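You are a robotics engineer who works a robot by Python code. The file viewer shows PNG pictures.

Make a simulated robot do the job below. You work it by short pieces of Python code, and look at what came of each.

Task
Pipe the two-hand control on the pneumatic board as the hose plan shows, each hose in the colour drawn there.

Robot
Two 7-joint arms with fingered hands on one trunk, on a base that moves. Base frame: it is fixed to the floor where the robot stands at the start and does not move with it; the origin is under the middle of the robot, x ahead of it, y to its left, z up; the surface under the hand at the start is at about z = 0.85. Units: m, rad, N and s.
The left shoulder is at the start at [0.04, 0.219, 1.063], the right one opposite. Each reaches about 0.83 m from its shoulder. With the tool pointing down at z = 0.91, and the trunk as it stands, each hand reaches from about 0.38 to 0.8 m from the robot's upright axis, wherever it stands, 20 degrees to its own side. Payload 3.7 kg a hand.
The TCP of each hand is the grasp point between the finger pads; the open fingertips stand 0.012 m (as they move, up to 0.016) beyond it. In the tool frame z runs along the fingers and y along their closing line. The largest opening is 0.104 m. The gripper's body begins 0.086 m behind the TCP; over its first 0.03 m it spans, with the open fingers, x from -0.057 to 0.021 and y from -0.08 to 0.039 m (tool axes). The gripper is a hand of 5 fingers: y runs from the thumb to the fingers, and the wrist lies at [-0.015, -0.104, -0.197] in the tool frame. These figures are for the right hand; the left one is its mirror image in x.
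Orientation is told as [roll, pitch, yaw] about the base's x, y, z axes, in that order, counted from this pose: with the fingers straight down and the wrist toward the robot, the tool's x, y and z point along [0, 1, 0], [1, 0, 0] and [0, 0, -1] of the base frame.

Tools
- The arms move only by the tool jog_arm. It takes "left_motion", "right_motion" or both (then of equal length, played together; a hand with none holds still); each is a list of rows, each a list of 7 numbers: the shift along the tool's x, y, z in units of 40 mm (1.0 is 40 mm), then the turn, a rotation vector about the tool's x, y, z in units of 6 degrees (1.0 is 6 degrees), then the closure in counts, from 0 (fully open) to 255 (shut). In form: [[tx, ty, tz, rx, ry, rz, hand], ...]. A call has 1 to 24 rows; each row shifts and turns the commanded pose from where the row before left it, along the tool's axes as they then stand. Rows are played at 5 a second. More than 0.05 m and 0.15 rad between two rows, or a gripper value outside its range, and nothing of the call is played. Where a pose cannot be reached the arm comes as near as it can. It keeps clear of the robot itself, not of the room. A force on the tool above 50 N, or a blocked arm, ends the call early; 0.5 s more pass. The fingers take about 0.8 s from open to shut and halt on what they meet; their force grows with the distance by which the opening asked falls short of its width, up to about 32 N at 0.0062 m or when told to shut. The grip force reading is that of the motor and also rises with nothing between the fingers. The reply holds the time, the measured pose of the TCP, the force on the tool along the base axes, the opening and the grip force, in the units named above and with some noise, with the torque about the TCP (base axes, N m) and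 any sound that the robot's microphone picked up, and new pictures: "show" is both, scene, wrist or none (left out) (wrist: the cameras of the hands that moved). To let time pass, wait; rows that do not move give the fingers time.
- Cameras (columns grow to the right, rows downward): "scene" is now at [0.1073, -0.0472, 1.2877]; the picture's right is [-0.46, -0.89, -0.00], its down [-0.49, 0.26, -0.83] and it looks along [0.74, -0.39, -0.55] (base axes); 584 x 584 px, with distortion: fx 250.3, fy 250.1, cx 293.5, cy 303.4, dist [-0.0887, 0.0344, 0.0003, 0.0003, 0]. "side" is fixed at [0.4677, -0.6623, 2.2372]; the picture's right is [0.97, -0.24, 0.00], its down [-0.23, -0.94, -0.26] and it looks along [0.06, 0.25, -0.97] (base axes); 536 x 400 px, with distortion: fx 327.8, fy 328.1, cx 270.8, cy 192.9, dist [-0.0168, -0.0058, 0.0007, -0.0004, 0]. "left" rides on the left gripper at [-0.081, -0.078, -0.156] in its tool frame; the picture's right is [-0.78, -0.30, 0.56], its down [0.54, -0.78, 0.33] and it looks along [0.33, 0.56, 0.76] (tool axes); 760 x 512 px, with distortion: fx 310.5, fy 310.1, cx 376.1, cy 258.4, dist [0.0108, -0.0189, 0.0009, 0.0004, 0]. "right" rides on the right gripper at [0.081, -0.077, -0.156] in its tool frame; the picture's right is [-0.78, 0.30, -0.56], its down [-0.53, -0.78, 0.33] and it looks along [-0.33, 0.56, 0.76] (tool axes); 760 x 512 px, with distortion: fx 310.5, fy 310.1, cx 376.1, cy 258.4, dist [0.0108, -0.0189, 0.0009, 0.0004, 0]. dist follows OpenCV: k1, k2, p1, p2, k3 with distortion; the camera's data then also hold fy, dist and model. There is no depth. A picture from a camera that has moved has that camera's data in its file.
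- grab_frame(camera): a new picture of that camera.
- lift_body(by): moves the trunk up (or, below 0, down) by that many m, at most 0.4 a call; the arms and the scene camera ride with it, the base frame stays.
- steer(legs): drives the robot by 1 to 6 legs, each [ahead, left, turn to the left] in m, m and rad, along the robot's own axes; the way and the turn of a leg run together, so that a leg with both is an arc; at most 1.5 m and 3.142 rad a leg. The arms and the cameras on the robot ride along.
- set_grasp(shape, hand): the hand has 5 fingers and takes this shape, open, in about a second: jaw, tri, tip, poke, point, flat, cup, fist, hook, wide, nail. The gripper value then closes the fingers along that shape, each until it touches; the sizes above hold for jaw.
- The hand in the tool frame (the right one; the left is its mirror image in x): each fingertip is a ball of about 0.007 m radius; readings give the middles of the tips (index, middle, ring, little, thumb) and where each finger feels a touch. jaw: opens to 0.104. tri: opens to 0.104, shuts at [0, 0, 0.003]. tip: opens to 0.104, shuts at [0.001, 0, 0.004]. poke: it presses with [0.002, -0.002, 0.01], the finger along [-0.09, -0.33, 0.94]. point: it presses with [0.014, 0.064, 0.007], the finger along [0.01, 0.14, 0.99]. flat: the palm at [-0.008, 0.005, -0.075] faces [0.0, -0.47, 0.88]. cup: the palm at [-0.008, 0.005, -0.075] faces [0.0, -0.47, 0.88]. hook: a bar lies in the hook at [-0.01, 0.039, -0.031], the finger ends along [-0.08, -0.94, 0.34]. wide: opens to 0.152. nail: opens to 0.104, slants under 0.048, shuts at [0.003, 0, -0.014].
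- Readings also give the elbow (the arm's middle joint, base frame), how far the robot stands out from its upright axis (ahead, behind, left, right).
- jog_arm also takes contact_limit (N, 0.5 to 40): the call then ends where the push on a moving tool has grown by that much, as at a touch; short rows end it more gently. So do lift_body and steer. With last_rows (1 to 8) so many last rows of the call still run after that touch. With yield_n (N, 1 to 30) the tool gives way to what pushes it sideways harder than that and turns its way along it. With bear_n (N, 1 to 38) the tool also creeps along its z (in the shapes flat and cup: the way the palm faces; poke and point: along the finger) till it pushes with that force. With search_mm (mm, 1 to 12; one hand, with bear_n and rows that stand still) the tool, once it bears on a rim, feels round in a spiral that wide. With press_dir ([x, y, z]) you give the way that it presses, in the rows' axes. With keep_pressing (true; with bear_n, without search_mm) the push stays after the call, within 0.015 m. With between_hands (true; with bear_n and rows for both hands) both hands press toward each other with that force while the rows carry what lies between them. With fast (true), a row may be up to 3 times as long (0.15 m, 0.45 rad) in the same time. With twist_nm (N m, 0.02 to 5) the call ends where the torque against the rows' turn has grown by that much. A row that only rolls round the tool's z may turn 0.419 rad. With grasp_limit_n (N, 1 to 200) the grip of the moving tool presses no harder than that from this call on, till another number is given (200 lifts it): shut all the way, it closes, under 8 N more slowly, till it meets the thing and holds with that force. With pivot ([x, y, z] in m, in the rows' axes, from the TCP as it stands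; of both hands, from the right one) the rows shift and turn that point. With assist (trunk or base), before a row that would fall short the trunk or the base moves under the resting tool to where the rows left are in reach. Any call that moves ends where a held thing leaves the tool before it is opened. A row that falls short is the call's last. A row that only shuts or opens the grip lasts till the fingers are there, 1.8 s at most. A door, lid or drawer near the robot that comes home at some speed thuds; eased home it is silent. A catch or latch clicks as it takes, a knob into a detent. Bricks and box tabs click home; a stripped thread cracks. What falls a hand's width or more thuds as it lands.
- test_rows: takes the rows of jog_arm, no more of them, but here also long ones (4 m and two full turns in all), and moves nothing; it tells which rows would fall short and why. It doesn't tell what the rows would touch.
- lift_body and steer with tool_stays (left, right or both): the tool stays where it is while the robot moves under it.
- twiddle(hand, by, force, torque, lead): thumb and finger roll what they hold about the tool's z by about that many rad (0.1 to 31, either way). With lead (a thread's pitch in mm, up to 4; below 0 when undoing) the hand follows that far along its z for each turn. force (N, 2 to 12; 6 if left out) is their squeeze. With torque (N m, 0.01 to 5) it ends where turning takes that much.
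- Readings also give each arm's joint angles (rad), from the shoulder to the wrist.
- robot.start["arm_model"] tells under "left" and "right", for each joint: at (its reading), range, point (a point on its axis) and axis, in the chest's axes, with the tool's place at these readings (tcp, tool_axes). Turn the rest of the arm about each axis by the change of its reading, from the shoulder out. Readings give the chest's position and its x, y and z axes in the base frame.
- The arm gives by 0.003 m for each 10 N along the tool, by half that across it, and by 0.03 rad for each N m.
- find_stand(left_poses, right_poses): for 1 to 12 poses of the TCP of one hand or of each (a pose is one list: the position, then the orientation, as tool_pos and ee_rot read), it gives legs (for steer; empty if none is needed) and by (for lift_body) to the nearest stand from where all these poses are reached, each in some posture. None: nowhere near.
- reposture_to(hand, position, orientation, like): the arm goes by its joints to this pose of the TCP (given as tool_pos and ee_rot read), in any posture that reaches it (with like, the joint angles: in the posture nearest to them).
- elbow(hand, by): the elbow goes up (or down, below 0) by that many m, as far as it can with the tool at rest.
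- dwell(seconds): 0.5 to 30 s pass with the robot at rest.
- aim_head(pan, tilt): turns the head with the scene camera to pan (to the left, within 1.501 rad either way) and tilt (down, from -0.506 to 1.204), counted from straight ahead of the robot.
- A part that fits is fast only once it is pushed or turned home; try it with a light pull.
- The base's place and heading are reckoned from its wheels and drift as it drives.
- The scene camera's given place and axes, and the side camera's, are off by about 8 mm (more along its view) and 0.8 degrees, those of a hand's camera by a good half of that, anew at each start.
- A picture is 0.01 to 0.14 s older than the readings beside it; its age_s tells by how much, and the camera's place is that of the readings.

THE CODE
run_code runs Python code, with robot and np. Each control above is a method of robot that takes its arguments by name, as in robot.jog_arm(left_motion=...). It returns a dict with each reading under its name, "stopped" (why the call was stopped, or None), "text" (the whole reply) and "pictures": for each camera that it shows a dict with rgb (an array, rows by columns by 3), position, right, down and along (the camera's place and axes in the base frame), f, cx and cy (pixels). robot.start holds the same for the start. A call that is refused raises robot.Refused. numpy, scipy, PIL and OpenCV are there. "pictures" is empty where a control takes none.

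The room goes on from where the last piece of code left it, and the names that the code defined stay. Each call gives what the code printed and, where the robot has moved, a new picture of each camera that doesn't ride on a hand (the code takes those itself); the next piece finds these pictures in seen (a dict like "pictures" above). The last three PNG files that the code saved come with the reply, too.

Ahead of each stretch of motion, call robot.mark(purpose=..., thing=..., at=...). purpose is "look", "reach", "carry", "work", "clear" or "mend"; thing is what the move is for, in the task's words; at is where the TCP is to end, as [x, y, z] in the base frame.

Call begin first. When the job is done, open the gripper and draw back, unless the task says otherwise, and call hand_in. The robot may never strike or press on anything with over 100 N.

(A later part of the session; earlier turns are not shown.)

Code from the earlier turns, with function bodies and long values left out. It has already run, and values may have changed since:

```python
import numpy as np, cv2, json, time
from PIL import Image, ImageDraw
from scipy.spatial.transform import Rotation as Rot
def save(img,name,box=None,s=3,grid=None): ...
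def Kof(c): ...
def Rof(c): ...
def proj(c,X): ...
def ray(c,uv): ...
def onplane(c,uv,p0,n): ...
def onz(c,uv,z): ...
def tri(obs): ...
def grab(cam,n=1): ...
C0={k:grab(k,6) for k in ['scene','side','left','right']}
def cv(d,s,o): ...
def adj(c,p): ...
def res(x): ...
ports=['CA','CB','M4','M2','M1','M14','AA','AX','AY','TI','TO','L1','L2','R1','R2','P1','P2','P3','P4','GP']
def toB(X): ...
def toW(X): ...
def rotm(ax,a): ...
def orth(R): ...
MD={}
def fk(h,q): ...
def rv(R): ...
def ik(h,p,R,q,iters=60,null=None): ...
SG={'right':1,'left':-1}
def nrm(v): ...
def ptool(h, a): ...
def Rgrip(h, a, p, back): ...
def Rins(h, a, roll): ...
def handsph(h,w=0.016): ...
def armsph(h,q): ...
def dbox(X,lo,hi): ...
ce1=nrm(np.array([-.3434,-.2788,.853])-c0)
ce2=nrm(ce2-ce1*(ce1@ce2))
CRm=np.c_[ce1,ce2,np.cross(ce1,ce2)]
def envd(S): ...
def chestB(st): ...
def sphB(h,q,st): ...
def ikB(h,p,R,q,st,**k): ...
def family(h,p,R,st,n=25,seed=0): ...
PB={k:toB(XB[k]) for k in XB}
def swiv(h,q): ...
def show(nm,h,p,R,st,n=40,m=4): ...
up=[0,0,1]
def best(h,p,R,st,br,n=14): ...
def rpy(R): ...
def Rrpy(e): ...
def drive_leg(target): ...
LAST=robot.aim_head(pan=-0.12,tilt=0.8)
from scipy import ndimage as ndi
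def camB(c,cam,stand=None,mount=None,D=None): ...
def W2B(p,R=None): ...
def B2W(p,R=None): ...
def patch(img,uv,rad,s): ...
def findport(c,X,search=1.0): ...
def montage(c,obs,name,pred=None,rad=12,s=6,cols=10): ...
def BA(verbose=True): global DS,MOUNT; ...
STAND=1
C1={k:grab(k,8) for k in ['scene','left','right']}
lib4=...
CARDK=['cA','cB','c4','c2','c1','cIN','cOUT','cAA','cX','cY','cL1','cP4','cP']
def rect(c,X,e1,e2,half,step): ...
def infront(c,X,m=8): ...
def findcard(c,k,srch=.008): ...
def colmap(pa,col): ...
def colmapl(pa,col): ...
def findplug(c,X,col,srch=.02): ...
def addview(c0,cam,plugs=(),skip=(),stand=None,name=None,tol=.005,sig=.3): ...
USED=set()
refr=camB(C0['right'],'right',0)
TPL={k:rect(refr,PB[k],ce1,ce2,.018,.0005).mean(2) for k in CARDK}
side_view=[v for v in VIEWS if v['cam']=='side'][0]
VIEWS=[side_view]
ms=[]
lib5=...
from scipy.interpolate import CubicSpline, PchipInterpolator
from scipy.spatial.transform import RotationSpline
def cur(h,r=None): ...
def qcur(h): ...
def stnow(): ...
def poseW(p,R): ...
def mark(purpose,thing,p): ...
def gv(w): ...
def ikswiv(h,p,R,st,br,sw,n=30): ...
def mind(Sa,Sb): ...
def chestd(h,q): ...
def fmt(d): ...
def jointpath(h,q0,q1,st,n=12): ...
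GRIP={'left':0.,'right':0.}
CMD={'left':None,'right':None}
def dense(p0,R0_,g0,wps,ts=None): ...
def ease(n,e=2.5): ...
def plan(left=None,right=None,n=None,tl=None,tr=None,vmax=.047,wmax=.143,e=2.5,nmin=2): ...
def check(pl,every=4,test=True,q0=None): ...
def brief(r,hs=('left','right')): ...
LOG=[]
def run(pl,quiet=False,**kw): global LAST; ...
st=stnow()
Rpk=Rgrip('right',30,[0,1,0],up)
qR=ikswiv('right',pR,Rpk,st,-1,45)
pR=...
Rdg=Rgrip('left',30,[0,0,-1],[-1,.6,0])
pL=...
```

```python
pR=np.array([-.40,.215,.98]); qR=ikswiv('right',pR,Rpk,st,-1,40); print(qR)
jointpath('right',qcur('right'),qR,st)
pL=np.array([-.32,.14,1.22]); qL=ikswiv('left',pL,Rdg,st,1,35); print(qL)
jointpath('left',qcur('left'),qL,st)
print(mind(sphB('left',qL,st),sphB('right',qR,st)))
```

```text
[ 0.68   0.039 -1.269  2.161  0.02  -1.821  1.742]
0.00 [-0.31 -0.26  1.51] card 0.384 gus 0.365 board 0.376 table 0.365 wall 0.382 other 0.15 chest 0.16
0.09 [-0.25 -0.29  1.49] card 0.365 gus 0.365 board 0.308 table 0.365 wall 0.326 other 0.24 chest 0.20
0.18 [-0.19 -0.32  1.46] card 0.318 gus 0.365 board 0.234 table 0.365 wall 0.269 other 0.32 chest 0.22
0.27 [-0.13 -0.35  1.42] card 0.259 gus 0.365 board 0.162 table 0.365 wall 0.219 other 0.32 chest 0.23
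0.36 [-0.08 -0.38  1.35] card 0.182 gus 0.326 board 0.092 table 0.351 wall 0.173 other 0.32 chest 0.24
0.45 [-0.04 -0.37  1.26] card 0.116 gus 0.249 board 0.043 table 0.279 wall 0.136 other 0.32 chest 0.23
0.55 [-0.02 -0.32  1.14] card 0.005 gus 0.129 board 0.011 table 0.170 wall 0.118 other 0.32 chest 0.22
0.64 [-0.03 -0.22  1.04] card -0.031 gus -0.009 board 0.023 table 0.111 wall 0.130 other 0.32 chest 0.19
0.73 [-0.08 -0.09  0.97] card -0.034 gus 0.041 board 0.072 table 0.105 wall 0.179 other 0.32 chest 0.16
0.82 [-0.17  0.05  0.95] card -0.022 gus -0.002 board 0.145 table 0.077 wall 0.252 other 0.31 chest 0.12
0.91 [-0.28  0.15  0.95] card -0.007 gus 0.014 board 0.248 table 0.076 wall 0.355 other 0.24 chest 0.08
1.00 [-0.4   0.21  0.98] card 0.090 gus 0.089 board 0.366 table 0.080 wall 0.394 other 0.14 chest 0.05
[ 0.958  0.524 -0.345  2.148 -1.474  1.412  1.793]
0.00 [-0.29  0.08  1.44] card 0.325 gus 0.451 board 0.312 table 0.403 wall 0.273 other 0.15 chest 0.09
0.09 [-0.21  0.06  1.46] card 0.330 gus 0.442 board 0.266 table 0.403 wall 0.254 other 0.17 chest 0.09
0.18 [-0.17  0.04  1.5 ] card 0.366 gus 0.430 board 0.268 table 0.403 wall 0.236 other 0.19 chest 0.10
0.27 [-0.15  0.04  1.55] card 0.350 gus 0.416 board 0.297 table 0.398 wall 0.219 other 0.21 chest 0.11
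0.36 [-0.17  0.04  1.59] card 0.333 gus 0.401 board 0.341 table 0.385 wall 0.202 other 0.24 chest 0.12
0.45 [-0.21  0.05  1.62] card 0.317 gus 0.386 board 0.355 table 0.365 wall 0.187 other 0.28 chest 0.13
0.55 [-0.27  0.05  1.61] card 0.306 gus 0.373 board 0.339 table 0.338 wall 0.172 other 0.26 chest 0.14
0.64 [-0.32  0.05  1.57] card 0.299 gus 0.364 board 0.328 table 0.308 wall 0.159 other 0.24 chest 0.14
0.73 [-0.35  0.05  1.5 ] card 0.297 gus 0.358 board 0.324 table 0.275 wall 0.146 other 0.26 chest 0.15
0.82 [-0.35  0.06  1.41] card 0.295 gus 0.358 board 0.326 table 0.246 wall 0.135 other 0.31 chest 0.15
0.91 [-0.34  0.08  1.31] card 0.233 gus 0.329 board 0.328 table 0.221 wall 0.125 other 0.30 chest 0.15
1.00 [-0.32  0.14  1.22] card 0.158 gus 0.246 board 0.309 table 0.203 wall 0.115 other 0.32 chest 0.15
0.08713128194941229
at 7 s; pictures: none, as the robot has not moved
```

```python
def simpath(h,q,p0,R0_,wps,st,n=14,ts=None):
    f=dense(p0,R0_,0,wps,ts); P_,R_,_=f(np.linspace(0,1,n+1)); L=0; w={}; rng=MD[h]['rng']
    for i in range(1,n+1):
        q2,e=ikB(h,P_[i],R_[i],q,st,iters=25); L+=np.linalg.norm(q2-q); q=q2
        d=envd(sphB(h,q,st)); d['chest']=chestd(h,q); d['-err']=-e; d['lim']=min((q-rng[:,0]).min(),(rng[:,1]-q).min()); d['j6']=abs(q[5])
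        for k,v in d.items(): w[k]=min(w.get(k,9),v)
    return q,L,w
qpk,_=ikB('right',PB['b1a'],Rpk,qR,st); print(qpk)
pH=np.array([-.35,.24,1.40]); res_=[]
for az in (90,60,30,0):
  for el in (0,30,60):
    for roll in (-30,0,30,60,90):
        p=np.array([np.cos(np.radians(az))*np.cos(np.radians(el)),np.sin(np.radians(az))*np.cos(np.radians(el)),np.sin(np.radians(el))])
        RH=Rot.from_rotvec(p*np.radians(roll)).as_matrix()@Rgrip('right',30,p,up)
        q1,L1_,w1=simpath('right',qpk,PB['b1a']+[0,0,.03],Rpk,[(pH,RH)],st,10)
        if w1['-err']<-.002: continue
        q2,L2_,w2=simpath('right',q1,pH,RH,[([-.1,0,1.2],Rins('right',30,45)),(PB['P1']+[-.04,0,0],Rins('right',30,32))],st,10)
        res_.append((L1_+L2_,az,el,roll,q1.round(2),q2.round(2),round(swiv('right',q2)),min(w1['lim'],w2['lim']),min(w1['chest'],w2['chest']),w2['card'],w2['-err']))
for x in sorted(res_,key=lambda x:x[0])[:14]: print([np.round(v,3).tolist() for v in x])
```

```text
[ 0.555  0.076 -1.419  1.855 -0.144 -1.458  1.859]
[3.886, 90, 60, -30, [1.11, -0.35, -0.89, 2.14, -0.46, -1.68, 1.97], [0.85, -0.33, 0.23, 1.31, -0.61, -1.68, 1.85], -23, 0.039, 0.028, -0.003, -0.107]
[4.182, 60, 30, 30, [1.69, -0.13, -0.64, 1.77, 0.91, -1.98, 2.5], [1.22, 0.45, -1.16, 1.31, 0.78, -1.59, 2.78], 68, 0.032, 0.031, 0.008, -0.0]
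[4.271, 90, 60, 0, [1.1, -0.28, -0.55, 2.16, 0.23, -1.59, 1.96], [1.2, 0.44, -1.12, 1.31, 0.75, -1.61, 2.77], 66, 0.043, 0.046, 0.006, -0.0]
[4.344, 60, 60, 30, [1.14, -0.35, -0.55, 2.14, 0.18, -1.75, 2.2], [1.2, 0.44, -1.11, 1.31, 0.74, -1.61, 2.76], 65, 0.035, 0.037, 0.006, -0.0]
[4.361, 90, 30, 0, [1.51, -0.24, -0.52, 1.88, 0.58, -1.96, 1.84], [1.23, 0.45, -1.17, 1.31, 0.79, -1.59, 2.79], 69, 0.03, 0.042, 0.008, -0.0]
[4.367, 30, 60, 60, [1.14, -0.33, -0.63, 2.16, 0.12, -1.75, 2.53], [1.2, 0.44, -1.11, 1.31, 0.75, -1.61, 2.76], 65, 0.027, 0.023, 0.006, -0.0]
[4.383, 60, 30, 60, [1.43, -0.28, -0.27, 1.7, 0.99, -1.96, 2.39], [1.21, 0.45, -1.14, 1.31, 0.77, -1.6, 2.78], 67, 0.037, 0.035, 0.007, -0.0]
[4.453, 60, 60, 60, [1.05, -0.3, -0.31, 2.01, 0.77, -1.53, 2.12], [1.18, 0.43, -1.09, 1.31, 0.73, -1.62, 2.75], 64, 0.031, 0.047, 0.005, -0.0]
[4.478, 30, 30, 90, [1.2, -0.36, -0.29, 1.97, 0.77, -1.84, 2.81], [1.21, 0.44, -1.14, 1.31, 0.76, -1.6, 2.77], 67, 0.027, 0.021, 0.007, -0.0]
[4.478, 90, 60, 30, [1.12, -0.21, -0.33, 1.95, 0.89, -1.47, 1.89], [1.19, 0.43, -1.1, 1.31, 0.74, -1.62, 2.76], 65, 0.036, 0.048, 0.006, -0.0]
[4.524, 90, 30, 30, [1.5, -0.27, -0.29, 1.61, 0.97, -1.95, 1.86], [1.2, 0.44, -1.12, 1.31, 0.75, -1.61, 2.77], 66, 0.029, 0.043, 0.006, -0.0]
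[4.596, 30, 60, 90, [0.91, -0.36, -0.36, 2.11, 0.61, -1.41, 2.31], [1.18, 0.43, -1.09, 1.31, 0.73, -1.62, 2.75], 64, 0.031, 0.033, 0.005, -0.0]
[4.75, 60, 30, 90, [1.25, -0.34, -0.11, 1.6, 1.25, -1.82, 2.39], [1.21, 0.45, -1.15, 1.31, 0.77, -1.6, 2.78], 67, 0.035, 0.04, 0.007, -0.0]
[4.879, 60, 60, 90, [1.03, -0.25, -0.24, 1.72, 1.36, -1.36, 1.94], [1.19, 0.43, -1.1, 1.31, 0.73, -1.62, 2.76], 65, 0.032, 0.051, 0.005, -0.0]
at 7 s; pictures: none, as the robot has not moved
```

```python
def Rhold(h,az,el,roll,a=30):
    p=np.array([np.cos(np.radians(az))*np.cos(np.radians(el)),np.sin(np.radians(az))*np.cos(np.radians(el)),np.sin(np.radians(el))])
    return Rot.from_rotvec(p*np.radians(roll)*SG[h]).as_matrix()@Rgrip(h,a,p,up)
for pV,RV,sw in [([-.30,-.08,1.28],Rhold('right',90,30,0),60),([-.30,-.1,1.28],Rhold('right',90,30,20),80),([-.32,-.1,1.25],Rhold('right',90,0,0),90)]:
    try: qV=ikswiv('right',pV,RV,st,-1,sw)
    except Exception as e: print('none'); continue
    print(pV,qV,swiv('right',qV)); jointpath('right',qcur('right'),qV,st,9)
    q1,L,w=simpath('right',qV,np.array(pV),RV,[([-.39,.16,1.03],Rpk),(PB['b1a']+[0,0,.04],Rpk)],st); print(q1,swiv('right',q1),L,fmt(w))
```

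```text
[-0.3, -0.08, 1.28] [ 0.777  1.333 -0.101  2.338  1.625 -1.06   1.541] 59.99413330935585
0.00 [-0.31 -0.26  1.51] card 0.384 gus 0.365 board 0.376 table 0.365 wall 0.382 other 0.15 chest 0.16
0.12 [-0.3  -0.19  1.54] card 0.384 gus 0.365 board 0.367 table 0.365 wall 0.374 other 0.16 chest 0.19
0.25 [-0.3  -0.17  1.6 ] card 0.384 gus 0.365 board 0.387 table 0.365 wall 0.373 other 0.12 chest 0.20
0.38 [-0.29 -0.21  1.65] card 0.384 gus 0.365 board 0.402 table 0.365 wall 0.370 other 0.15 chest 0.22
0.50 [-0.25 -0.27  1.64] card 0.384 gus 0.365 board 0.348 table 0.365 wall 0.351 other 0.19 chest 0.23
0.62 [-0.2  -0.29  1.57] card 0.297 gus 0.365 board 0.327 table 0.365 wall 0.303 other 0.22 chest 0.23
0.75 [-0.18 -0.25  1.46] card 0.310 gus 0.358 board 0.245 table 0.364 wall 0.284 other 0.23 chest 0.24
0.88 [-0.22 -0.16  1.36] card 0.231 gus 0.340 board 0.218 table 0.325 wall 0.299 other 0.21 chest 0.23
1.00 [-0.3  -0.08  1.28] card 0.159 gus 0.290 board 0.267 table 0.289 wall 0.373 other 0.19 chest 0.19
[ 0.977  0.063 -1.697  1.938  0.158 -1.556  2.226] 66.43618669187609 3.2075155639789164 card 0.066 gus 0.069 board 0.280 table 0.037 wall 0.365 chest 0.046 -err -0.042 lim 0.082 j6 1.142
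[-0.3, -0.1, 1.28] [-0.455  1.712  0.931  2.062  2.274 -0.974  1.132] 80.42688844700196
0.00 [-0.31 -0.26  1.51] card 0.384 gus 0.365 board 0.376 table 0.365 wall 0.382 other 0.15 chest 0.16
0.12 [-0.3  -0.14  1.53] card 0.384 gus 0.365 board 0.354 table 0.365 wall 0.360 other 0.12 chest 0.18
0.25 [-0.3  -0.08  1.6 ] card 0.384 gus 0.365 board 0.373 table 0.365 wall 0.353 other 0.05 chest 0.20
0.38 [-0.27 -0.1   1.66] card 0.384 gus 0.365 board 0.388 table 0.365 wall 0.333 other 0.07 chest 0.20
0.50 [-0.2  -0.15  1.66] card 0.378 gus 0.365 board 0.302 table 0.365 wall 0.302 other 0.11 chest 0.21
0.62 [-0.14 -0.19  1.57] card 0.300 gus 0.365 board 0.290 table 0.365 wall 0.238 other 0.17 chest 0.22
0.75 [-0.13 -0.17  1.45] card 0.312 gus 0.363 board 0.199 table 0.365 wall 0.232 other 0.21 chest 0.22
0.88 [-0.19 -0.14  1.34] card 0.208 gus 0.357 board 0.174 table 0.365 wall 0.262 other 0.19 chest 0.23
1.00 [-0.3  -0.1   1.28] card 0.149 gus 0.277 board 0.247 table 0.365 wall 0.352 other 0.20 chest 0.24
[-1.126  2.546  0.772  2.353  0.42  -0.64   2.658] 123.81859146689824 4.136501026949685 card 0.036 gus 0.023 board 0.261 table 0.138 wall 0.368 chest 0.073 -err -0.217 lim 0.020 j6 0.591
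[-0.32, -0.1, 1.25] [-0.124  1.89   0.771  2.332  1.798 -1.092  1.404] 90.88831782825248
0.00 [-0.31 -0.26  1.51] card 0.384 gus 0.365 board 0.376 table 0.365 wall 0.382 other 0.15 chest 0.16
0.12 [-0.3  -0.14  1.53] card 0.384 gus 0.365 board 0.359 table 0.365 wall 0.366 other 0.12 chest 0.18
0.25 [-0.3  -0.07  1.58] card 0.384 gus 0.365 board 0.379 table 0.365 wall 0.366 other 0.03 chest 0.19
0.38 [-0.29 -0.06  1.64] card 0.384 gus 0.365 board 0.399 table 0.365 wall 0.371 other 0.03 chest 0.20
0.50 [-0.25 -0.09  1.65] card 0.384 gus 0.365 board 0.354 table 0.365 wall 0.352 other 0.04 chest 0.20
0.62 [-0.2  -0.11  1.59] card 0.329 gus 0.365 board 0.338 table 0.365 wall 0.303 other 0.07 chest 0.21
0.75 [-0.19 -0.12  1.47] card 0.340 gus 0.365 board 0.262 table 0.365 wall 0.295 other 0.11 chest 0.21
0.88 [-0.23 -0.11  1.35] card 0.226 gus 0.365 board 0.236 table 0.365 wall 0.316 other 0.16 chest 0.17
1.00 [-0.32 -0.1   1.25] card 0.168 gus 0.285 board 0.286 table 0.365 wall 0.393 other 0.15 chest 0.17
[-1.074  2.545  0.766  2.375  0.457 -0.638  2.672] 124.72035580650933 3.5654191087225895 card 0.043 gus 0.035 board 0.294 table 0.151 wall 0.401 chest 0.066 -err -0.223 lim 0.020 j6 0.638
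at 7 s; pictures: none, as the robot has not moved
```

```python
pL=np.array([-.30,.25,1.36]); qL=ikswiv('left',pL,Rdg,st,1,35); print(qL)
jointpath('left',qcur('left'),qL,st,7)
SL=sphB('left',qL,st)
for pV,RV,sw in [([-.33,.1,1.2],Rhold('right',90,20,0),55),([-.33,.06,1.24],Rhold('right',90,30,0),55)]:
    try: qV=ikswiv('right',pV,RV,st,-1,sw)
    except Exception as e: print('none'); continue
    print(pV,qV,swiv('right',qV)); jointpath('right',qcur('right'),qV,st,9)
    print([round(mind(SL,sphB('right',qcur('right')*(1-s)+qV*s,st)),2) for s in np.linspace(0,1,9)])
    q1,L,w=simpath('right',qV,np.array(pV),RV,[([-.39,.2,1.0],Rpk),(PB['b1a']+[0,0,.04],Rpk)],st); print(q1,swiv('right',q1),L,fmt(w))
```

```text
[ 1.425  0.726 -0.408  1.675 -1.083  1.552  1.639]
0.00 [-0.29  0.08  1.44] card 0.325 gus 0.451 board 0.312 table 0.403 wall 0.273 other 0.15 chest 0.09
0.17 [-0.18  0.07  1.53] card 0.398 gus 0.444 board 0.299 table 0.403 wall 0.231 other 0.20 chest 0.10
0.33 [-0.16  0.1   1.65] card 0.388 gus 0.436 board 0.390 table 0.402 wall 0.191 other 0.26 chest 0.12
0.50 [-0.23  0.14  1.71] card 0.384 gus 0.430 board 0.394 table 0.392 wall 0.154 other 0.32 chest 0.14
0.67 [-0.31  0.14  1.67] card 0.391 gus 0.428 board 0.376 table 0.374 wall 0.120 other 0.31 chest 0.16
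0.83 [-0.33  0.16  1.53] card 0.397 gus 0.431 board 0.376 table 0.352 wall 0.090 other 0.32 chest 0.17
1.00 [-0.3   0.25  1.36] card 0.285 gus 0.411 board 0.299 table 0.335 wall 0.063 other 0.32 chest 0.18
[-0.33, 0.1, 1.2] [ 1.16   0.516 -0.755  2.449  0.852 -1.666  1.964] 55.071861687205974
0.00 [-0.31 -0.26  1.51] card 0.384 gus 0.365 board 0.376 table 0.365 wall 0.382 other 0.15 chest 0.16
0.12 [-0.27 -0.25  1.52] card 0.384 gus 0.365 board 0.340 table 0.365 wall 0.347 other 0.22 chest 0.20
0.25 [-0.24 -0.27  1.56] card 0.378 gus 0.365 board 0.316 table 0.365 wall 0.315 other 0.24 chest 0.22
0.38 [-0.19 -0.32  1.57] card 0.348 gus 0.365 board 0.280 table 0.365 wall 0.282 other 0.29 chest 0.24
0.50 [-0.13 -0.35  1.5 ] card 0.234 gus 0.343 board 0.228 table 0.328 wall 0.234 other 0.30 chest 0.24
0.62 [-0.09 -0.28  1.4 ] card 0.147 gus 0.282 board 0.136 table 0.265 wall 0.191 other 0.31 chest 0.23
0.75 [-0.11 -0.13  1.31] card 0.164 gus 0.219 board 0.105 table 0.226 wall 0.204 other 0.19 chest 0.20
0.88 [-0.2   0.02  1.25] card 0.121 gus 0.154 board 0.170 table 0.214 wall 0.277 other 0.11 chest 0.17
1.00 [-0.33  0.1   1.2 ] card 0.084 gus 0.116 board 0.295 table 0.224 wall 0.402 other 0.10 chest 0.09
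[np.float64(0.32), np.float64(0.32), np.float64(0.32), np.float64(0.32), np.float64(0.32), np.float64(0.32), np.float64(0.32), np.float64(0.23), np.float64(0.19)]
[ 0.909  0.07  -1.64   1.938  0.113 -1.566  2.153] 61.4750372566579 1.5342929341550469 card 0.066 gus 0.064 board 0.290 table 0.037 wall 0.365 chest 0.053 -err -0.000 lim 0.049 j6 1.566
none
at 7 s; pictures: none, as the robot has not moved
```

```python
def repost(h,p,R,q):
    global LAST
    w=poseW(p,R); LAST=robot.reposture_to(hand=h,position=w[:3],orientation=w[3:],like=[float(v) for v in q]); CMD[h]=(np.array(p,float),R); brief(LAST,[h])
pL=np.array([-.30,.23,1.34]); qL=ikswiv('left',pL,Rdg,st,1,28)
mark('reach','hanging end of the blue hose',pL)
LAST=robot.set_grasp(shape='tip',hand='left')
repost('left',pL,Rdg,qL)
pV=np.array([-.33,.1,1.2]); RV=Rhold('right',90,20,0); qV=ikswiv('right',pV,RV,st,-1,55)
mark('reach','blue hose',PB['b1a'])
repost('right',pV,RV,qV)
print(LAST['text'])
C2={k:grab(k,6) for k in ['left','right']}
save(C2['left']['rgb'],'a.png',None,1.5);save(C2['right']['rgb'],'b.png',None,1.5)
```

```text
Traceback (most recent call last):
  File "code21", line 8, in <module>
    repost('left',pL,Rdg,qL)
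    ~~~~~~^^^^^^^^^^^^^^^^^^
  File "code21", line 4, in repost
    w=poseW(p,R); LAST=robot.reposture_to(hand=h,position=w[:3],orientation=w[3:],like=[float(v) for v in q]); CMD[h]=(np.array(p,float),R); brief(LAST,[h])
                       ~~~~~~~~~~~~~~~~~~^^^^^^^^^^^^^^^^^^^^^^^^^^^^^^^^^^^^^^^^^^^^^^^^^^^^^^^^^^^^^^^^^^^^
Refused: it found no way there; nothing moved
at 8 s; pictures: scene, side
```

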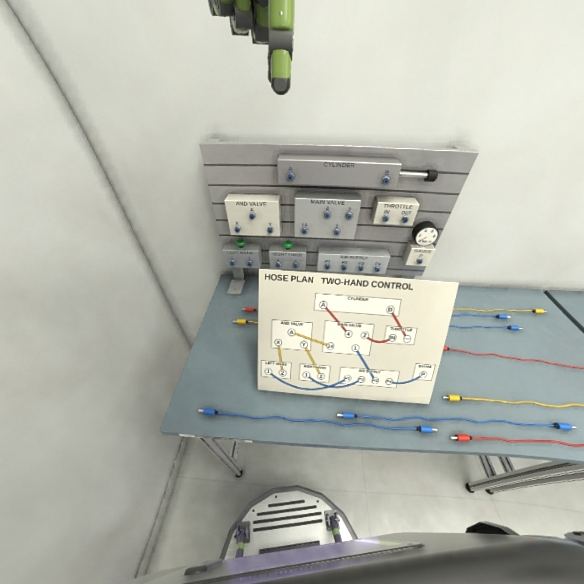

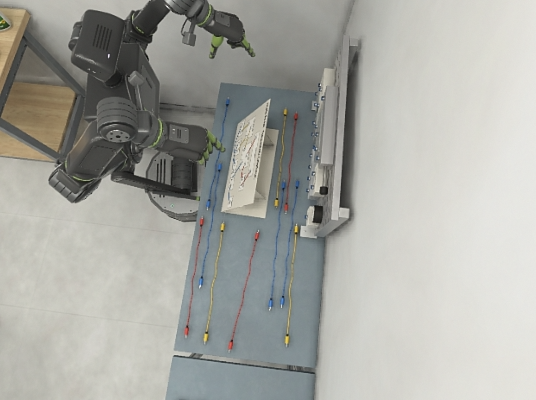

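```python
LAST=robot.dwell(seconds=0.5) if False else LAST
t_,Rc=chestB(st)
def fkB(h,q):
    p,R,_,_=fk(h,q); return Rc@p+t_,Rc@R
def lindev(h,q0,q1):
    Ps=np.array([fkB(h,q0*(1-s)+q1*s)[0] for s in np.linspace(0,1,11)]); a,b=Ps[0],Ps[-1]; u=b-a
    s=np.clip((Ps-a)@u/(u@u),0,1); return np.linalg.norm(Ps-a-np.outer(s,u),axis=1).max(),min(a[2],b[2])-Ps[:,2].min()
print('right',lindev('right',qcur('right'),qV if 'qV' in globals() else qcur('right')))
qD=ikswiv('left',[-.36,.12,.93],Rdg,st,1,35); print(qD)
rs=np.random.RandomState(1); q0=qcur('left'); cand=[]
Sr=[sphB('right',q,st) for q in (qpk,ikswiv('right',[-.33,.1,1.2],Rhold('right',90,20,0),st,-1,55))]
for i in range(6000):
    q=np.array([rs.uniform(.4,1.8),rs.uniform(0,.8),rs.uniform(-1.2,.3),rs.uniform(1.2,2.3),rs.uniform(-2.2,0),rs.uniform(.45,1.5),rs.uniform(.3,2.2)])
    p,R=fkB('left',q)
    if not(1.1<p[2]<1.5 and p[1]>.15): continue
    dv,sk=lindev('left',q0,q)
    if dv>.18 or sk>.03: continue
    S=sphB('left',q,st); d=envd(S)
    if min(d.values())<.07 or min(mind(S,s) for s in Sr)<.06: continue
    cand.append((np.linalg.norm(q-q0)+np.linalg.norm(q-qD),q,p,dv))
cand.sort(key=lambda c:c[0])
for c in cand[:10]: print(np.round(c[0],2),c[1].round(2),c[2].round(2),round(c[3],2))
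```

```text
right (np.float64(0.24675070941964883), np.float64(0.0))
[ 0.054  0.505 -0.386  2.138 -1.774  1.116  1.042]
5.39 [ 0.86  0.56 -0.35  1.7  -0.88  0.46  0.64] [-0.15  0.27  1.35] 0.18
5.41 [ 0.93  0.4  -0.49  1.51 -0.28  0.5   0.99] [-0.14  0.19  1.35] 0.16
5.46 [ 0.94  0.43 -0.39  1.58 -0.26  0.47  0.68] [-0.15  0.24  1.4 ] 0.16
5.47 [ 0.98  0.65 -0.36  1.63 -0.36  0.52  0.78] [-0.18  0.29  1.42] 0.17
5.51 [ 1.26  0.57 -0.71  1.6  -0.76  0.49  0.56] [-0.15  0.17  1.42] 0.15
5.51 [ 1.28  0.62 -0.77  1.57 -0.41  0.46  1.5 ] [-0.18  0.16  1.4 ] 0.16
5.66 [ 1.36  0.51 -0.76  1.23 -0.71  0.59  0.61] [-0.06  0.23  1.39] 0.17
5.66 [ 0.64  0.43  0.09  2.29 -0.62  0.72  0.96] [-0.44  0.21  1.43] 0.18
5.67 [ 0.54  0.67 -0.02  2.22 -0.27  0.47  1.1 ] [-0.38  0.24  1.41] 0.18
5.72 [ 0.77  0.57 -0.06  2.19 -0.15  0.69  1.07] [-0.46  0.21  1.46] 0.17
at 8 s; pictures: none, as the robot has not moved
```

```python
from scipy.optimize import minimize
def costL(q):
    p,R=fkB('left',q); dv,sk=lindev('left',q0,q); S=sphB('left',q,st)
    return np.linalg.norm(q-q0)+np.linalg.norm(q-qD)+100*max(0,dv-.175)+100*max(0,sk-.03)+10*max(0,.55-q[5])+10*max(0,.22-p[1])+10*max(0,p[0]+.22)+30*max(0,.1-min(envd(S).values()))
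s=minimize(costL,cand[0][1],method='Nelder-Mead',options=dict(maxfev=900)); qL=s.x; print(qL,fkB('left',qL)[0],lindev('left',q0,qL))
jointpath('left',q0,qL,st,6); SL=sphB('left',qL,st)
q0r=qcur('right'); qP=ikswiv('right',[-.39,.2,1.0],Rpk,st,-1,50)
def costR(q):
    p,R=fkB('right',q); dv,sk=lindev('right',q0r,q)
    m=min(min(envd(sphB('right',a*(1-s)+b*s,st)).values()) for a,b in((q0r,q),(q,qP)) for s in (.3,.5,.7,.85,1))
    return np.linalg.norm(q-q0r)+np.linalg.norm(q-qP)+100*max(0,dv-.175)+100*max(0,sk-.03)+10*max(0,q[5]+.7)+50*max(0,.065-m)
s=minimize(costR,np.array([.9,1.1,-.6,2.3,.8,-1.1,1.2]),method='Nelder-Mead',options=dict(maxfev=900)); qV=s.x; print(s.fun,qV,fkB('right',qV)[0],lindev('right',q0r,qV))
jointpath('right',q0r,qV,st,7); jointpath('right',qV,qP,st,7)
```

```text
[ 0.996  0.549 -0.351  1.772 -0.679  0.55   0.634] [-0.22  0.22  1.44] (np.float64(0.1749920548325775), np.float64(0.0))
0.00 [-0.29  0.08  1.44] card 0.325 gus 0.451 board 0.312 table 0.403 wall 0.273 other 0.15 chest 0.09
0.20 [-0.17  0.07  1.46] card 0.332 gus 0.429 board 0.238 table 0.403 wall 0.231 other 0.21 chest 0.10
0.40 [-0.1   0.11  1.52] card 0.330 gus 0.400 board 0.244 table 0.380 wall 0.193 other 0.29 chest 0.13
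0.60 [-0.11  0.18  1.56] card 0.302 gus 0.374 board 0.276 table 0.327 wall 0.160 other 0.32 chest 0.14
0.80 [-0.17  0.22  1.53] card 0.269 gus 0.367 board 0.264 table 0.262 wall 0.132 other 0.32 chest 0.15
1.00 [-0.22  0.22  1.44] card 0.221 gus 0.342 board 0.258 table 0.216 wall 0.108 other 0.32 chest 0.16
7.583457393817614 [ 1.349  0.174 -0.677  2.354 -0.07  -1.079  0.832] [-0.366  0.133  1.507] (np.float64(0.17499998664368038), np.float64(0.00010582767089140077))
0.00 [-0.32 -0.26  1.51] card 0.384 gus 0.365 board 0.377 table 0.365 wall 0.383 other 0.15 chest 0.16
0.17 [-0.26 -0.29  1.51] card 0.384 gus 0.365 board 0.323 table 0.365 wall 0.341 other 0.26 chest 0.21
0.33 [-0.22 -0.3   1.52] card 0.332 gus 0.364 board 0.273 table 0.365 wall 0.296 other 0.28 chest 0.24
0.50 [-0.18 -0.29  1.53] card 0.249 gus 0.314 board 0.229 table 0.285 wall 0.260 other 0.28 chest 0.23
0.67 [-0.15 -0.21  1.52] card 0.163 gus 0.209 board 0.176 table 0.224 wall 0.252 other 0.19 chest 0.20
0.83 [-0.2  -0.03  1.52] card 0.090 gus 0.123 board 0.288 table 0.224 wall 0.296 other 0.06 chest 0.16
1.00 [-0.37  0.13  1.51] card 0.087 gus 0.153 board 0.269 table 0.269 wall 0.376 other -0.01 chest 0.04
0.00 [-0.37  0.13  1.51] card 0.087 gus 0.153 board 0.269 table 0.269 wall 0.376 other -0.01 chest 0.04
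0.17 [-0.33  0.17  1.43] card 0.079 gus 0.128 board 0.275 table 0.242 wall 0.382 other 0.01 chest 0.07
0.33 [-0.32  0.2   1.34] card 0.073 gus 0.105 board 0.283 table 0.216 wall 0.390 other 0.05 chest 0.09
0.50 [-0.32  0.22  1.25] card 0.069 gus 0.085 board 0.282 table 0.190 wall 0.389 other 0.08 chest 0.09
0.67 [-0.33  0.22  1.16] card 0.068 gus 0.069 board 0.292 table 0.165 wall 0.384 other 0.09 chest 0.08
0.83 [-0.36  0.22  1.08] card 0.069 gus 0.060 board 0.318 table 0.141 wall 0.391 other 0.11 chest 0.07
1.00 [-0.39  0.2   1.  ] card 0.073 gus 0.059 board 0.340 table 0.118 wall 0.409 other 0.14 chest 0.05
at 8 s; pictures: none, as the robot has not moved
```

```python
pL,RL=fkB('left',qL)
mark('reach','hanging end of the blue hose',pL)
repost('left',pL,RL,qL)
SL=sphB('left',qcur('left'),st)
def costR(q):
    p,R=fkB('right',q); dv,sk=lindev('right',q0r,q)
    SS=[sphB('right',a*(1-s)+b*s,st) for a,b in((q0r,q),(q,qP)) for s in (.3,.5,.7,.85,1)]
    m=min(min(envd(S).values()) for S in SS); o=min(mind(S,SL) for S in SS)
    return np.linalg.norm(q-q0r)+np.linalg.norm(q-qP)+100*max(0,dv-.175)+100*max(0,sk-.03)+10*max(0,q[5]+.7)+50*max(0,.06-m)+50*max(0,.06-o)+3*max(0,p[2]-1.3)
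bestr=None
for x0 in ([.9,1.1,-.6,2.3,.8,-1.1,1.2],[.7,.7,-.6,2.3,.2,-1.1,.6]):
    s=minimize(costR,np.array(x0),method='Nelder-Mead',options=dict(maxfev=700))
    if bestr is None or s.fun<bestr.fun: bestr=s
qV=bestr.x; print(bestr.fun,qV,fkB('right',qV)[0],lindev('right',q0r,qV))
jointpath('right',q0r,qV,st,7); jointpath('right',qV,qP,st,7)
```

```text
Traceback (most recent call last):
  File "code24", line 4, in <module>
    repost('left',pL,RL,qL)
    ~~~~~~^^^^^^^^^^^^^^^^^
  File "code21", line 4, in repost
    w=poseW(p,R); LAST=robot.reposture_to(hand=h,position=w[:3],orientation=w[3:],like=[float(v) for v in q]); CMD[h]=(np.array(p,float),R); brief(LAST,[h])
                       ~~~~~~~~~~~~~~~~~~^^^^^^^^^^^^^^^^^^^^^^^^^^^^^^^^^^^^^^^^^^^^^^^^^^^^^^^^^^^^^^^^^^^^
Refused: it found no way there; nothing moved
at 8 s; pictures: scene, side
```

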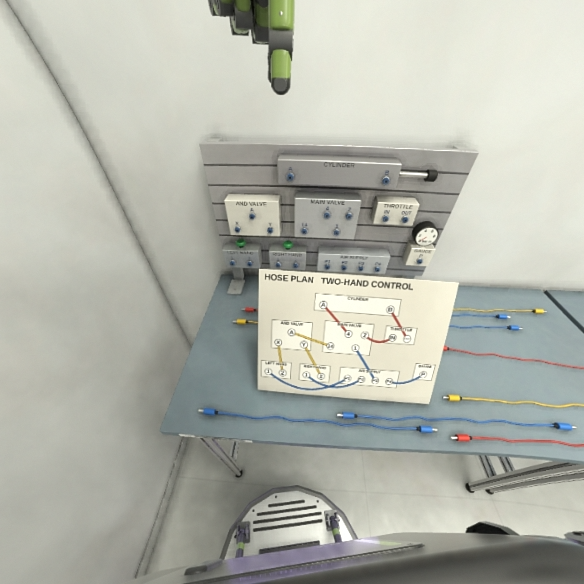

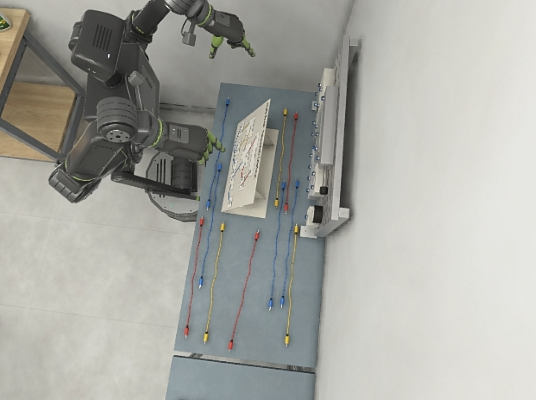

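```python
def jwps(h,qs,n=6):
    out=[]
    for a,b in zip(qs[:-1],qs[1:]):
        for s in np.linspace(0,1,n+1)[1:]: out.append(fkB(h,a*(1-s)+b*s))
    return out
print(poseW(pL,RL))
print(robot.find_stand(left_poses=[poseW(pL,RL)])['text'])
print(fkB('left',qcur('left'))[0],cur('left')[0],rv(fkB('left',qcur('left'))[1]@cur('left')[1].T))
pl=plan(left=jwps('left',[q0,qL])); Q=check(pl,every=2)
print(robot.test_rows(left_motion=pl['left']['rows'].tolist())['text']); print(B2W(pL+RL@np.array([0,.0575,.0023])))
```

```text
[0.6406091439301058, 0.08310612315110141, 1.4401787692137578, 2.126654689843461, -0.35399548480262233, -2.5715602460474765]
legs: []
by: 0.0
[-0.289  0.077  1.436] [-0.287  0.076  1.434] [-0.002 -0.003  0.003]
rows 23
   2 l [-0.25  0.07  1.44] [ 2.29  0.07 -1.2   1.12  1.42 -1.82  1.04] sw 95
   4 l [-0.19  0.07  1.45] [ 2.2   0.14 -1.19  1.19  1.28 -1.52  1.02] sw 89
   6 l [-0.14  0.08  1.47] [ 2.11  0.22 -1.19  1.26  1.11 -1.23  1.02] sw 85
   8 l [-0.11  0.1   1.5 ] [ 2.03  0.31 -1.19  1.33  0.9  -0.96  1.07] sw 81
   10 l [-0.1   0.13  1.53] [ 1.94  0.39 -1.17  1.4   0.6  -0.72  1.16] sw 77
   12 l [-0.1   0.16  1.55] [ 1.79  0.45 -1.08  1.46  0.2  -0.54  1.27] sw 70
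   14 l [-0.12  0.19  1.56] [ 1.6   0.49 -0.9   1.53 -0.2  -0.36  1.3 ] sw 59
   16 l [-0.15  0.21  1.55] [ 1.39  0.46 -0.66  1.59 -0.55 -0.14  1.26] sw 46
   18 l [-0.18  0.22  1.53] [ 1.2   0.41 -0.43  1.65 -0.76  0.15  1.12] sw 33
   20 l [-0.2   0.22  1.49] [ 1.08  0.42 -0.32  1.71 -0.82  0.4   0.94] sw 28
   22 l [-0.22  0.22  1.45] [ 0.98  0.46 -0.26  1.76 -0.85  0.59  0.78] sw 28
   23 l [-0.22  0.22  1.44] [ 0.97  0.46 -0.26  1.77 -0.85  0.62  0.76] sw 28
left card 0.221 gus 0.342 board 0.235 table 0.195 wall 0.124 other 0.155 chest 0.089 -err -0.000 lim 0.087
['every row is in reach']
every row is in reach
left fingertips at the last pose, as now bent (base frame): [[0.594, 0.053, 1.462], [0.613, 0.12, 1.424], [0.61, 0.136, 1.432], [0.609, 0.146, 1.439], [0.686, 0.113, 1.422]]
[0.597 0.053 1.461]
at 8 s; pictures: scene, side
```

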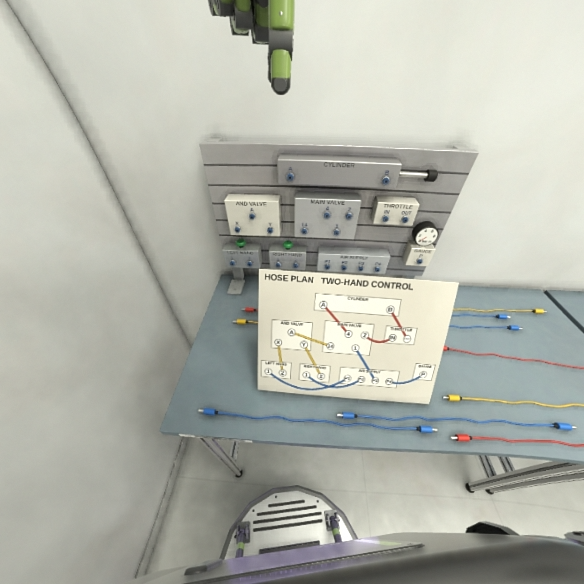

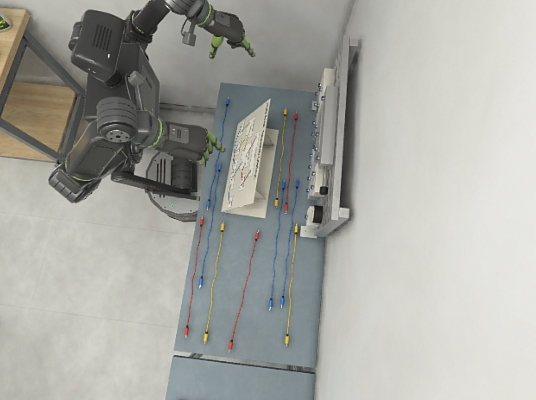

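```python
def scan(nm,h,p,R,st,br=1,sws=(20,40,60,80,100,115,130)):
    print(nm,h)
    F=[f for f in family(h,p,R,st,40) if np.sign(f[0][5])==br and f[0][1]<1.6 and (br<0 or f[0][4]<1.5)]
    if not F: print('  none'); return
    q=F[0][0]; out=[]
    for sg in (1,-1):
        q=F[0][0].copy(); last=None
        for i in range(150):
            pp,RR,P,A=fk(h,q); J=np.r_[np.cross(A,pp-P).T,A.T]; nv=np.linalg.svd(J)[2][-1]
            if (swiv(h,q+nv*1e-3)-swiv(h,q))*sg<0: nv=-nv
            q2,e=ikB(h,p,R,q+nv*.06,st)
            if e>1e-3 or abs(swiv(h,q2)-swiv(h,q))<.02: break
            q=q2; out.append((swiv(h,q),q))
    if not out: out=[(swiv(h,q),q)]
    ss=np.array([o[0] for o in out]); done=set()
    for s in sws:
        i=np.abs(ss-s).argmin()
        if i in done: continue
        done.add(i); q=out[i][1]; d=envd(sphB(h,q,st)); d.pop('table'); k=min(d,key=d.get); print('  %4.0f'%ss[i],q.round(2),k,'%.3f'%d[k],'chest %.2f'%chestd(h,q))
scan('b1a','right',PB['b1a'],Rpk,st)
scan('b2a','right',PB['b2a'],Rpk,st)
scan('hold','right',[-.36,.1,1.40],Rhold('right',75,60,25),st)
scan('P1','right',PB['P1']+[-.033,0,0],Rins('right',30,32),st)
scan('y1a','right',PB['y1a'],Rpk,st)
scan('b3b','right',PB['b3b'],Rgrip('right',130,[0,-1,0],up),(-.7,-.2,0,1.232))
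scan('b3b','right',PB['b3b'],Rgrip('right',130,[0,-1,0],up),(-.66,-.1,-.2,1.232))
scan('R2','right',PB['R2']+[-.033,0,0],Rins('right',30,32),st)
scan('L2','right',PB['L2']+[-.013,0,0],Rins('right',30,25),(-.68,.06,.3,1.232))
```

```text
b1a right
    93 [ 1.27 -0.05 -2.06  1.85 -2.84  1.39 -0.5 ] card 0.052 chest 0.06
    98 [ 1.32 -0.08 -2.11  1.85 -2.81  1.37 -0.43] card 0.052 chest 0.06
   116 [ 1.52 -0.23 -2.29  1.85 -2.69  1.27 -0.18] card 0.052 chest 0.06
   130 [ 1.65 -0.35 -2.4   1.85 -2.62  1.18 -0.  ] card 0.052 chest 0.07
b2a right
    21 [-0.54  0.2   0.06  2.41 -2.69  1.09 -2.7 ] card 0.009 chest 0.07
    39 [-0.54  0.49 -0.08  2.41 -2.77  0.97 -2.37] card 0.009 chest 0.08
    52 [-0.5   0.69 -0.2   2.41 -2.86  0.9  -2.12] card 0.009 chest 0.08
hold right
    20 [ 1.19  0.14 -0.23  2.39 -2.22  1.71 -0.88] card 0.074 chest 0.11
    41 [ 1.3   0.46 -0.43  2.39 -2.11  1.42 -0.68] card 0.091 chest 0.11
    61 [ 1.49  0.72 -0.69  2.39 -2.06  1.13 -0.51] card 0.145 chest 0.11
    80 [ 1.84  0.91 -1.09  2.39 -2.07  0.85 -0.33] card 0.230 chest 0.11
   100 [ 2.37  0.97 -1.69  2.39 -2.18  0.56 -0.06] card 0.266 chest 0.12
   114 [ 2.72  0.9  -2.08  2.39 -2.42  0.38  0.3 ] card 0.266 chest 0.12
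   127 [ 2.95  0.78 -2.35  2.39 -2.92  0.28  0.88] card 0.266 chest 0.11
P1 right
    35 [ 0.97  0.23 -0.6   1.27 -2.84  1.76 -0.68] card -0.009 chest 0.11
    39 [ 0.99  0.26 -0.66  1.27 -2.78  1.74 -0.64] card -0.008 chest 0.11
    59 [ 1.15  0.39 -1.    1.27 -2.49  1.64 -0.45] card 0.002 chest 0.14
    79 [ 1.34  0.47 -1.36  1.27 -2.22  1.49 -0.3 ] card 0.014 chest 0.15
   100 [ 1.58  0.47 -1.78  1.27 -1.94  1.29 -0.19] card 0.015 chest 0.15
   115 [ 1.74  0.41 -2.07  1.27 -1.75  1.13 -0.14] card 0.015 chest 0.15
   131 [ 1.87  0.32 -2.34  1.27 -1.54  0.96 -0.13] card 0.015 chest 0.13
y1a right
    20 [-0.17  0.27  0.93  1.84 -2.08  1.59  2.84] card 0.054 chest 0.09
    41 [-0.39  0.45  0.78  1.84 -1.88  1.31  2.96] card 0.054 chest 0.13
    46 [-0.45  0.5   0.74  1.84 -1.84  1.24  2.98] card 0.054 chest 0.14
b3b right
  -110 [ 1.34 -0.39  2.03  1.19 -2.5   0.06 -0.2 ] card 0.078 chest 0.06
b3b right
  -110 [ 1.32 -0.33  1.99  1.02 -3.13  0.12  0.34] card 0.064 chest 0.07
R2 right
    38 [ 1.09  0.03 -0.74  1.03 -2.84  1.69 -0.55] card -0.003 chest 0.09
    39 [ 1.1   0.04 -0.76  1.03 -2.83  1.69 -0.54] card -0.002 chest 0.09
    60 [ 1.24  0.14 -1.1   1.03 -2.5   1.6  -0.37] card 0.006 chest 0.11
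    81 [ 1.41  0.2  -1.45  1.03 -2.18  1.47 -0.24] card 0.013 chest 0.12
   100 [ 1.56  0.19 -1.77  1.03 -1.91  1.32 -0.16] card 0.013 chest 0.12
   114 [ 1.68  0.15 -2.01  1.03 -1.71  1.19 -0.13] card 0.013 chest 0.12
   131 [ 1.79  0.08 -2.28  1.03 -1.46  1.05 -0.13] card 0.013 chest 0.11
L2 right
    45 [ 1.24 -0.13 -0.88  0.7  -2.84  1.68 -0.42] card 0.003 chest 0.08
    60 [ 1.31 -0.08 -1.11  0.7  -2.6   1.65 -0.34] card 0.008 chest 0.09
    79 [ 1.41 -0.05 -1.43  0.7  -2.28  1.57 -0.24] board 0.012 chest 0.09
   101 [ 1.54 -0.06 -1.79  0.7  -1.92  1.45 -0.17] board 0.012 chest 0.09
   116 [ 1.62 -0.08 -2.03  0.7  -1.68  1.36 -0.15] board 0.012 chest 0.09
   131 [ 1.69 -0.13 -2.26  0.7  -1.44  1.27 -0.15] board 0.012 chest 0.09
at 8 s; pictures: none, as the robot has not moved
```

```python
w=jwps('left',[q0,qL]); w=[(a,b,gv(.104-(.104-.06)*(i+1)/len(w))) for i,(a,b) in enumerate(w)]
pl=plan(left=w); mark('reach','hanging end of the blue hose',pL)
run(pl)
print(LAST['text'])
p,R=fkB('left',qcur('left')); print(p,cur('left')[0],rv(R@cur('left')[1].T),poseW(p,R))
C2={k:grab(k,6) for k in ['left']}
save(C2['left']['rgb'],'a.png',None,1.5)
```

```text
! left joints allow a turn about the tool's z of: [3.142, -1.745]
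l p [-222.   219.8 1441.8] F [-0.   0.3  0.1] T [-0.01 -0.    0.02] w 0.0590 gf 0 q [ 0.96  0.44 -0.23  1.78 -0.9   0.63  0.8 ] sw 26 dev [-1.9 -0.2  1.6] 0.3deg
t: 13.3
left_tool_pos: [0.6388, 0.0836, 1.4418]
left_ee_rot: [2.131, -0.357, -2.572]
left_contact_force: [0.1, 0.3, 0.1]
left_torque: [-0.01, 0.0, 0.02]
left_grip_width: 0.059
left_gripper_force: 0.0
left_shape: tip
left_fingertips: [[-0.0004, 0.0369, 0.0041], [0.0095, -0.0038, -0.0467], [0.0251, -0.0073, -0.0553], [0.0364, -0.0073, -0.0627], [-0.0006, -0.0382, 0.0023]]
left_joint angles: [0.96, 0.442, -0.229, 1.782, -0.899, 0.628, 0.796]
left_elbow: [0.4602, 0.3727, 1.0829]
right_tool_pos: [0.3823, -0.3293, 1.5104]
right_ee_rot: [0.001, 0.003, -0.192]
right_contact_force: [0.0, -0.1, 0.5]
right_torque: [0.03, 0.01, 0.0]
right_grip_width: 0.1039
right_gripper_force: 0.0
right_shape: tip
right_fingertips: [[0.0, 0.0575, 0.0023], [-0.0094, -0.0032, -0.0476], [-0.0241, -0.0072, -0.0547], [-0.0372, -0.0075, -0.0611], [0.0004, -0.0595, 0.0023]]
right_joint angles: [0.056, 2.482, 0.644, 1.136, -0.846, 1.723, -2.965]
right_elbow: [0.075, -0.321, 1.4895]
left joints allow a turn about the tool's z of: [3.142, -1.745]
trunk travel left (down, up): [-0.47, 0.002]
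robot x, y, heading: [0.1134, 0.0813, -0.19]
stands out: [0.557, 0.289, 0.42, 0.481]
chest position: [0.1132, 0.0822, 1.2317]
chest axes: [[0.9819, -0.1893, -0.0017], [0.1893, 0.9819, 0.0005], [0.0016, -0.0008, 1.0]]
head pan, tilt: [-0.12, 0.799]
[-0.223  0.22   1.443] [-0.222  0.22   1.442] [-0.001 -0.002 -0.002] [0.6376356878707744, 0.08459619038364899, 1.4434321271595127, 2.133677982641707, -0.356714618791133, -2.5745802196183023]
at 13 s; pictures: scene, side, a.png
```

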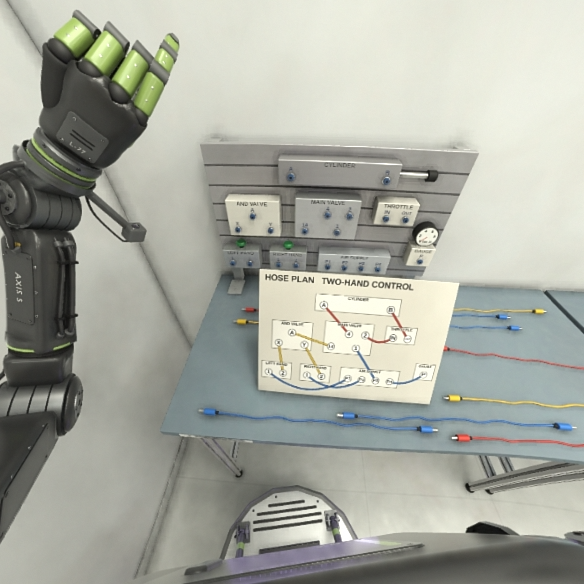

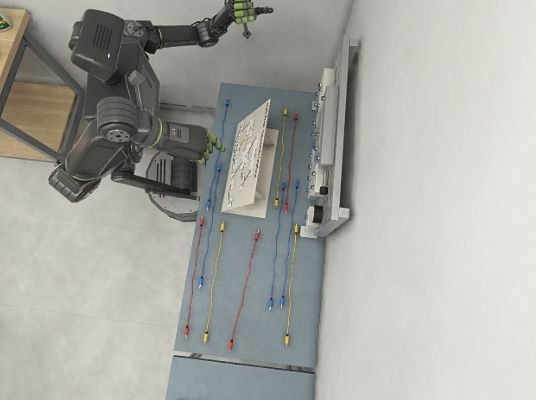

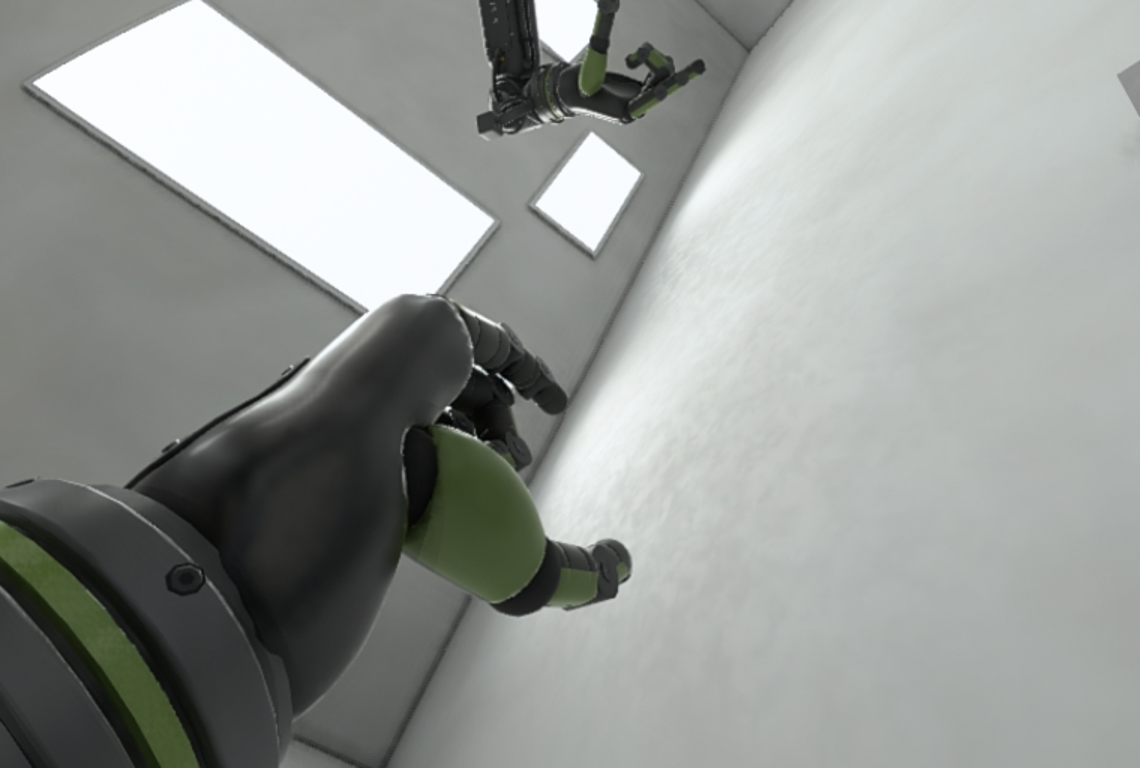

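```python
st=stnow(); t_,Rc=chestB(st); q0r=qcur('right'); SL=sphB('left',qcur('left'),st)
p0,R00=cur('right'); pP=np.array([-.40,.215,.97])
rs=np.random.RandomState(0); res_=[]
for i in range(260):
    pm=np.array([rs.uniform(-.4,-.15),rs.uniform(-.4,0.0),rs.uniform(1.15,1.4)])
    Rm=Rot.from_rotvec(rs.randn(3)*.45).as_matrix()@Rpk
    q1,L,w=simpath('right',q0r,p0,R00,[(pm,Rm),(pP,Rpk)],st,14)
    res_.append((L,pm,Rm,q1,w))
ok=[r for r in res_ if r[4]['-err']>-.002]
print(len(ok))
for r in sorted(ok,key=lambda r:r[0])[:12]: print(round(r[0],2),r[1].round(2),rv(r[2]@Rpk.T).round(2),r[3].round(2),round(swiv('right',r[3])),fmt(r[4]))
```

```text
7
6.27 [-0.27 -0.26  1.18] [0.11 0.21 0.14] [ 1.12  0.11 -1.61  2.15 -2.82  1.71 -0.9 ] 70 card 0.017 gus 0.027 board 0.218 table 0.077 wall 0.325 chest 0.048 -err -0.000 lim 0.029 j6 1.304
6.34 [-0.22 -0.23  1.15] [ 0.   -0.14 -0.04] [ 1.12  0.11 -1.61  2.15 -2.82  1.71 -0.9 ] 71 card -0.007 gus 0.008 board 0.194 table 0.101 wall 0.301 chest 0.048 -err -0.000 lim 0.027 j6 1.175
6.42 [-0.17 -0.29  1.36] [ 0.21 -0.34  0.01] [ 1.27  0.1  -1.72  2.15 -2.73  1.65 -0.75] 80 card 0.006 gus 0.040 board 0.141 table 0.108 wall 0.244 chest 0.049 -err -0.000 lim 0.071 j6 0.664
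6.63 [-0.22 -0.28  1.2 ] [ 0.17 -0.14  0.03] [ 1.11  0.11 -1.6   2.15 -2.82  1.71 -0.91] 70 card -0.010 gus 0.014 board 0.188 table 0.083 wall 0.295 chest 0.048 -err -0.000 lim 0.028 j6 1.275
6.9 [-0.29 -0.15  1.17] [0.75 0.22 0.47] [ 1.24  0.1  -1.7   2.15 -2.74  1.66 -0.78] 78 card 0.019 gus 0.037 board 0.220 table 0.108 wall 0.327 chest 0.049 -err -0.000 lim 0.037 j6 0.498
7.87 [-0.17 -0.38  1.21] [ 0.49 -0.23 -0.13] [ 1.51  0.04 -1.9   2.15 -2.6   1.53 -0.52] 97 card -0.018 gus 0.010 board 0.158 table 0.104 wall 0.249 chest 0.051 -err -0.000 lim 0.026 j6 1.085
8.28 [-0.15 -0.3   1.18] [ 0.25 -0.16  0.07] [ 1.12  0.11 -1.62  2.15 -2.81  1.71 -0.9 ] 71 card -0.022 gus 0.006 board 0.119 table 0.106 wall 0.224 chest 0.048 -err -0.000 lim 0.020 j6 0.412
at 13 s; pictures: none, as the robot has not moved
```

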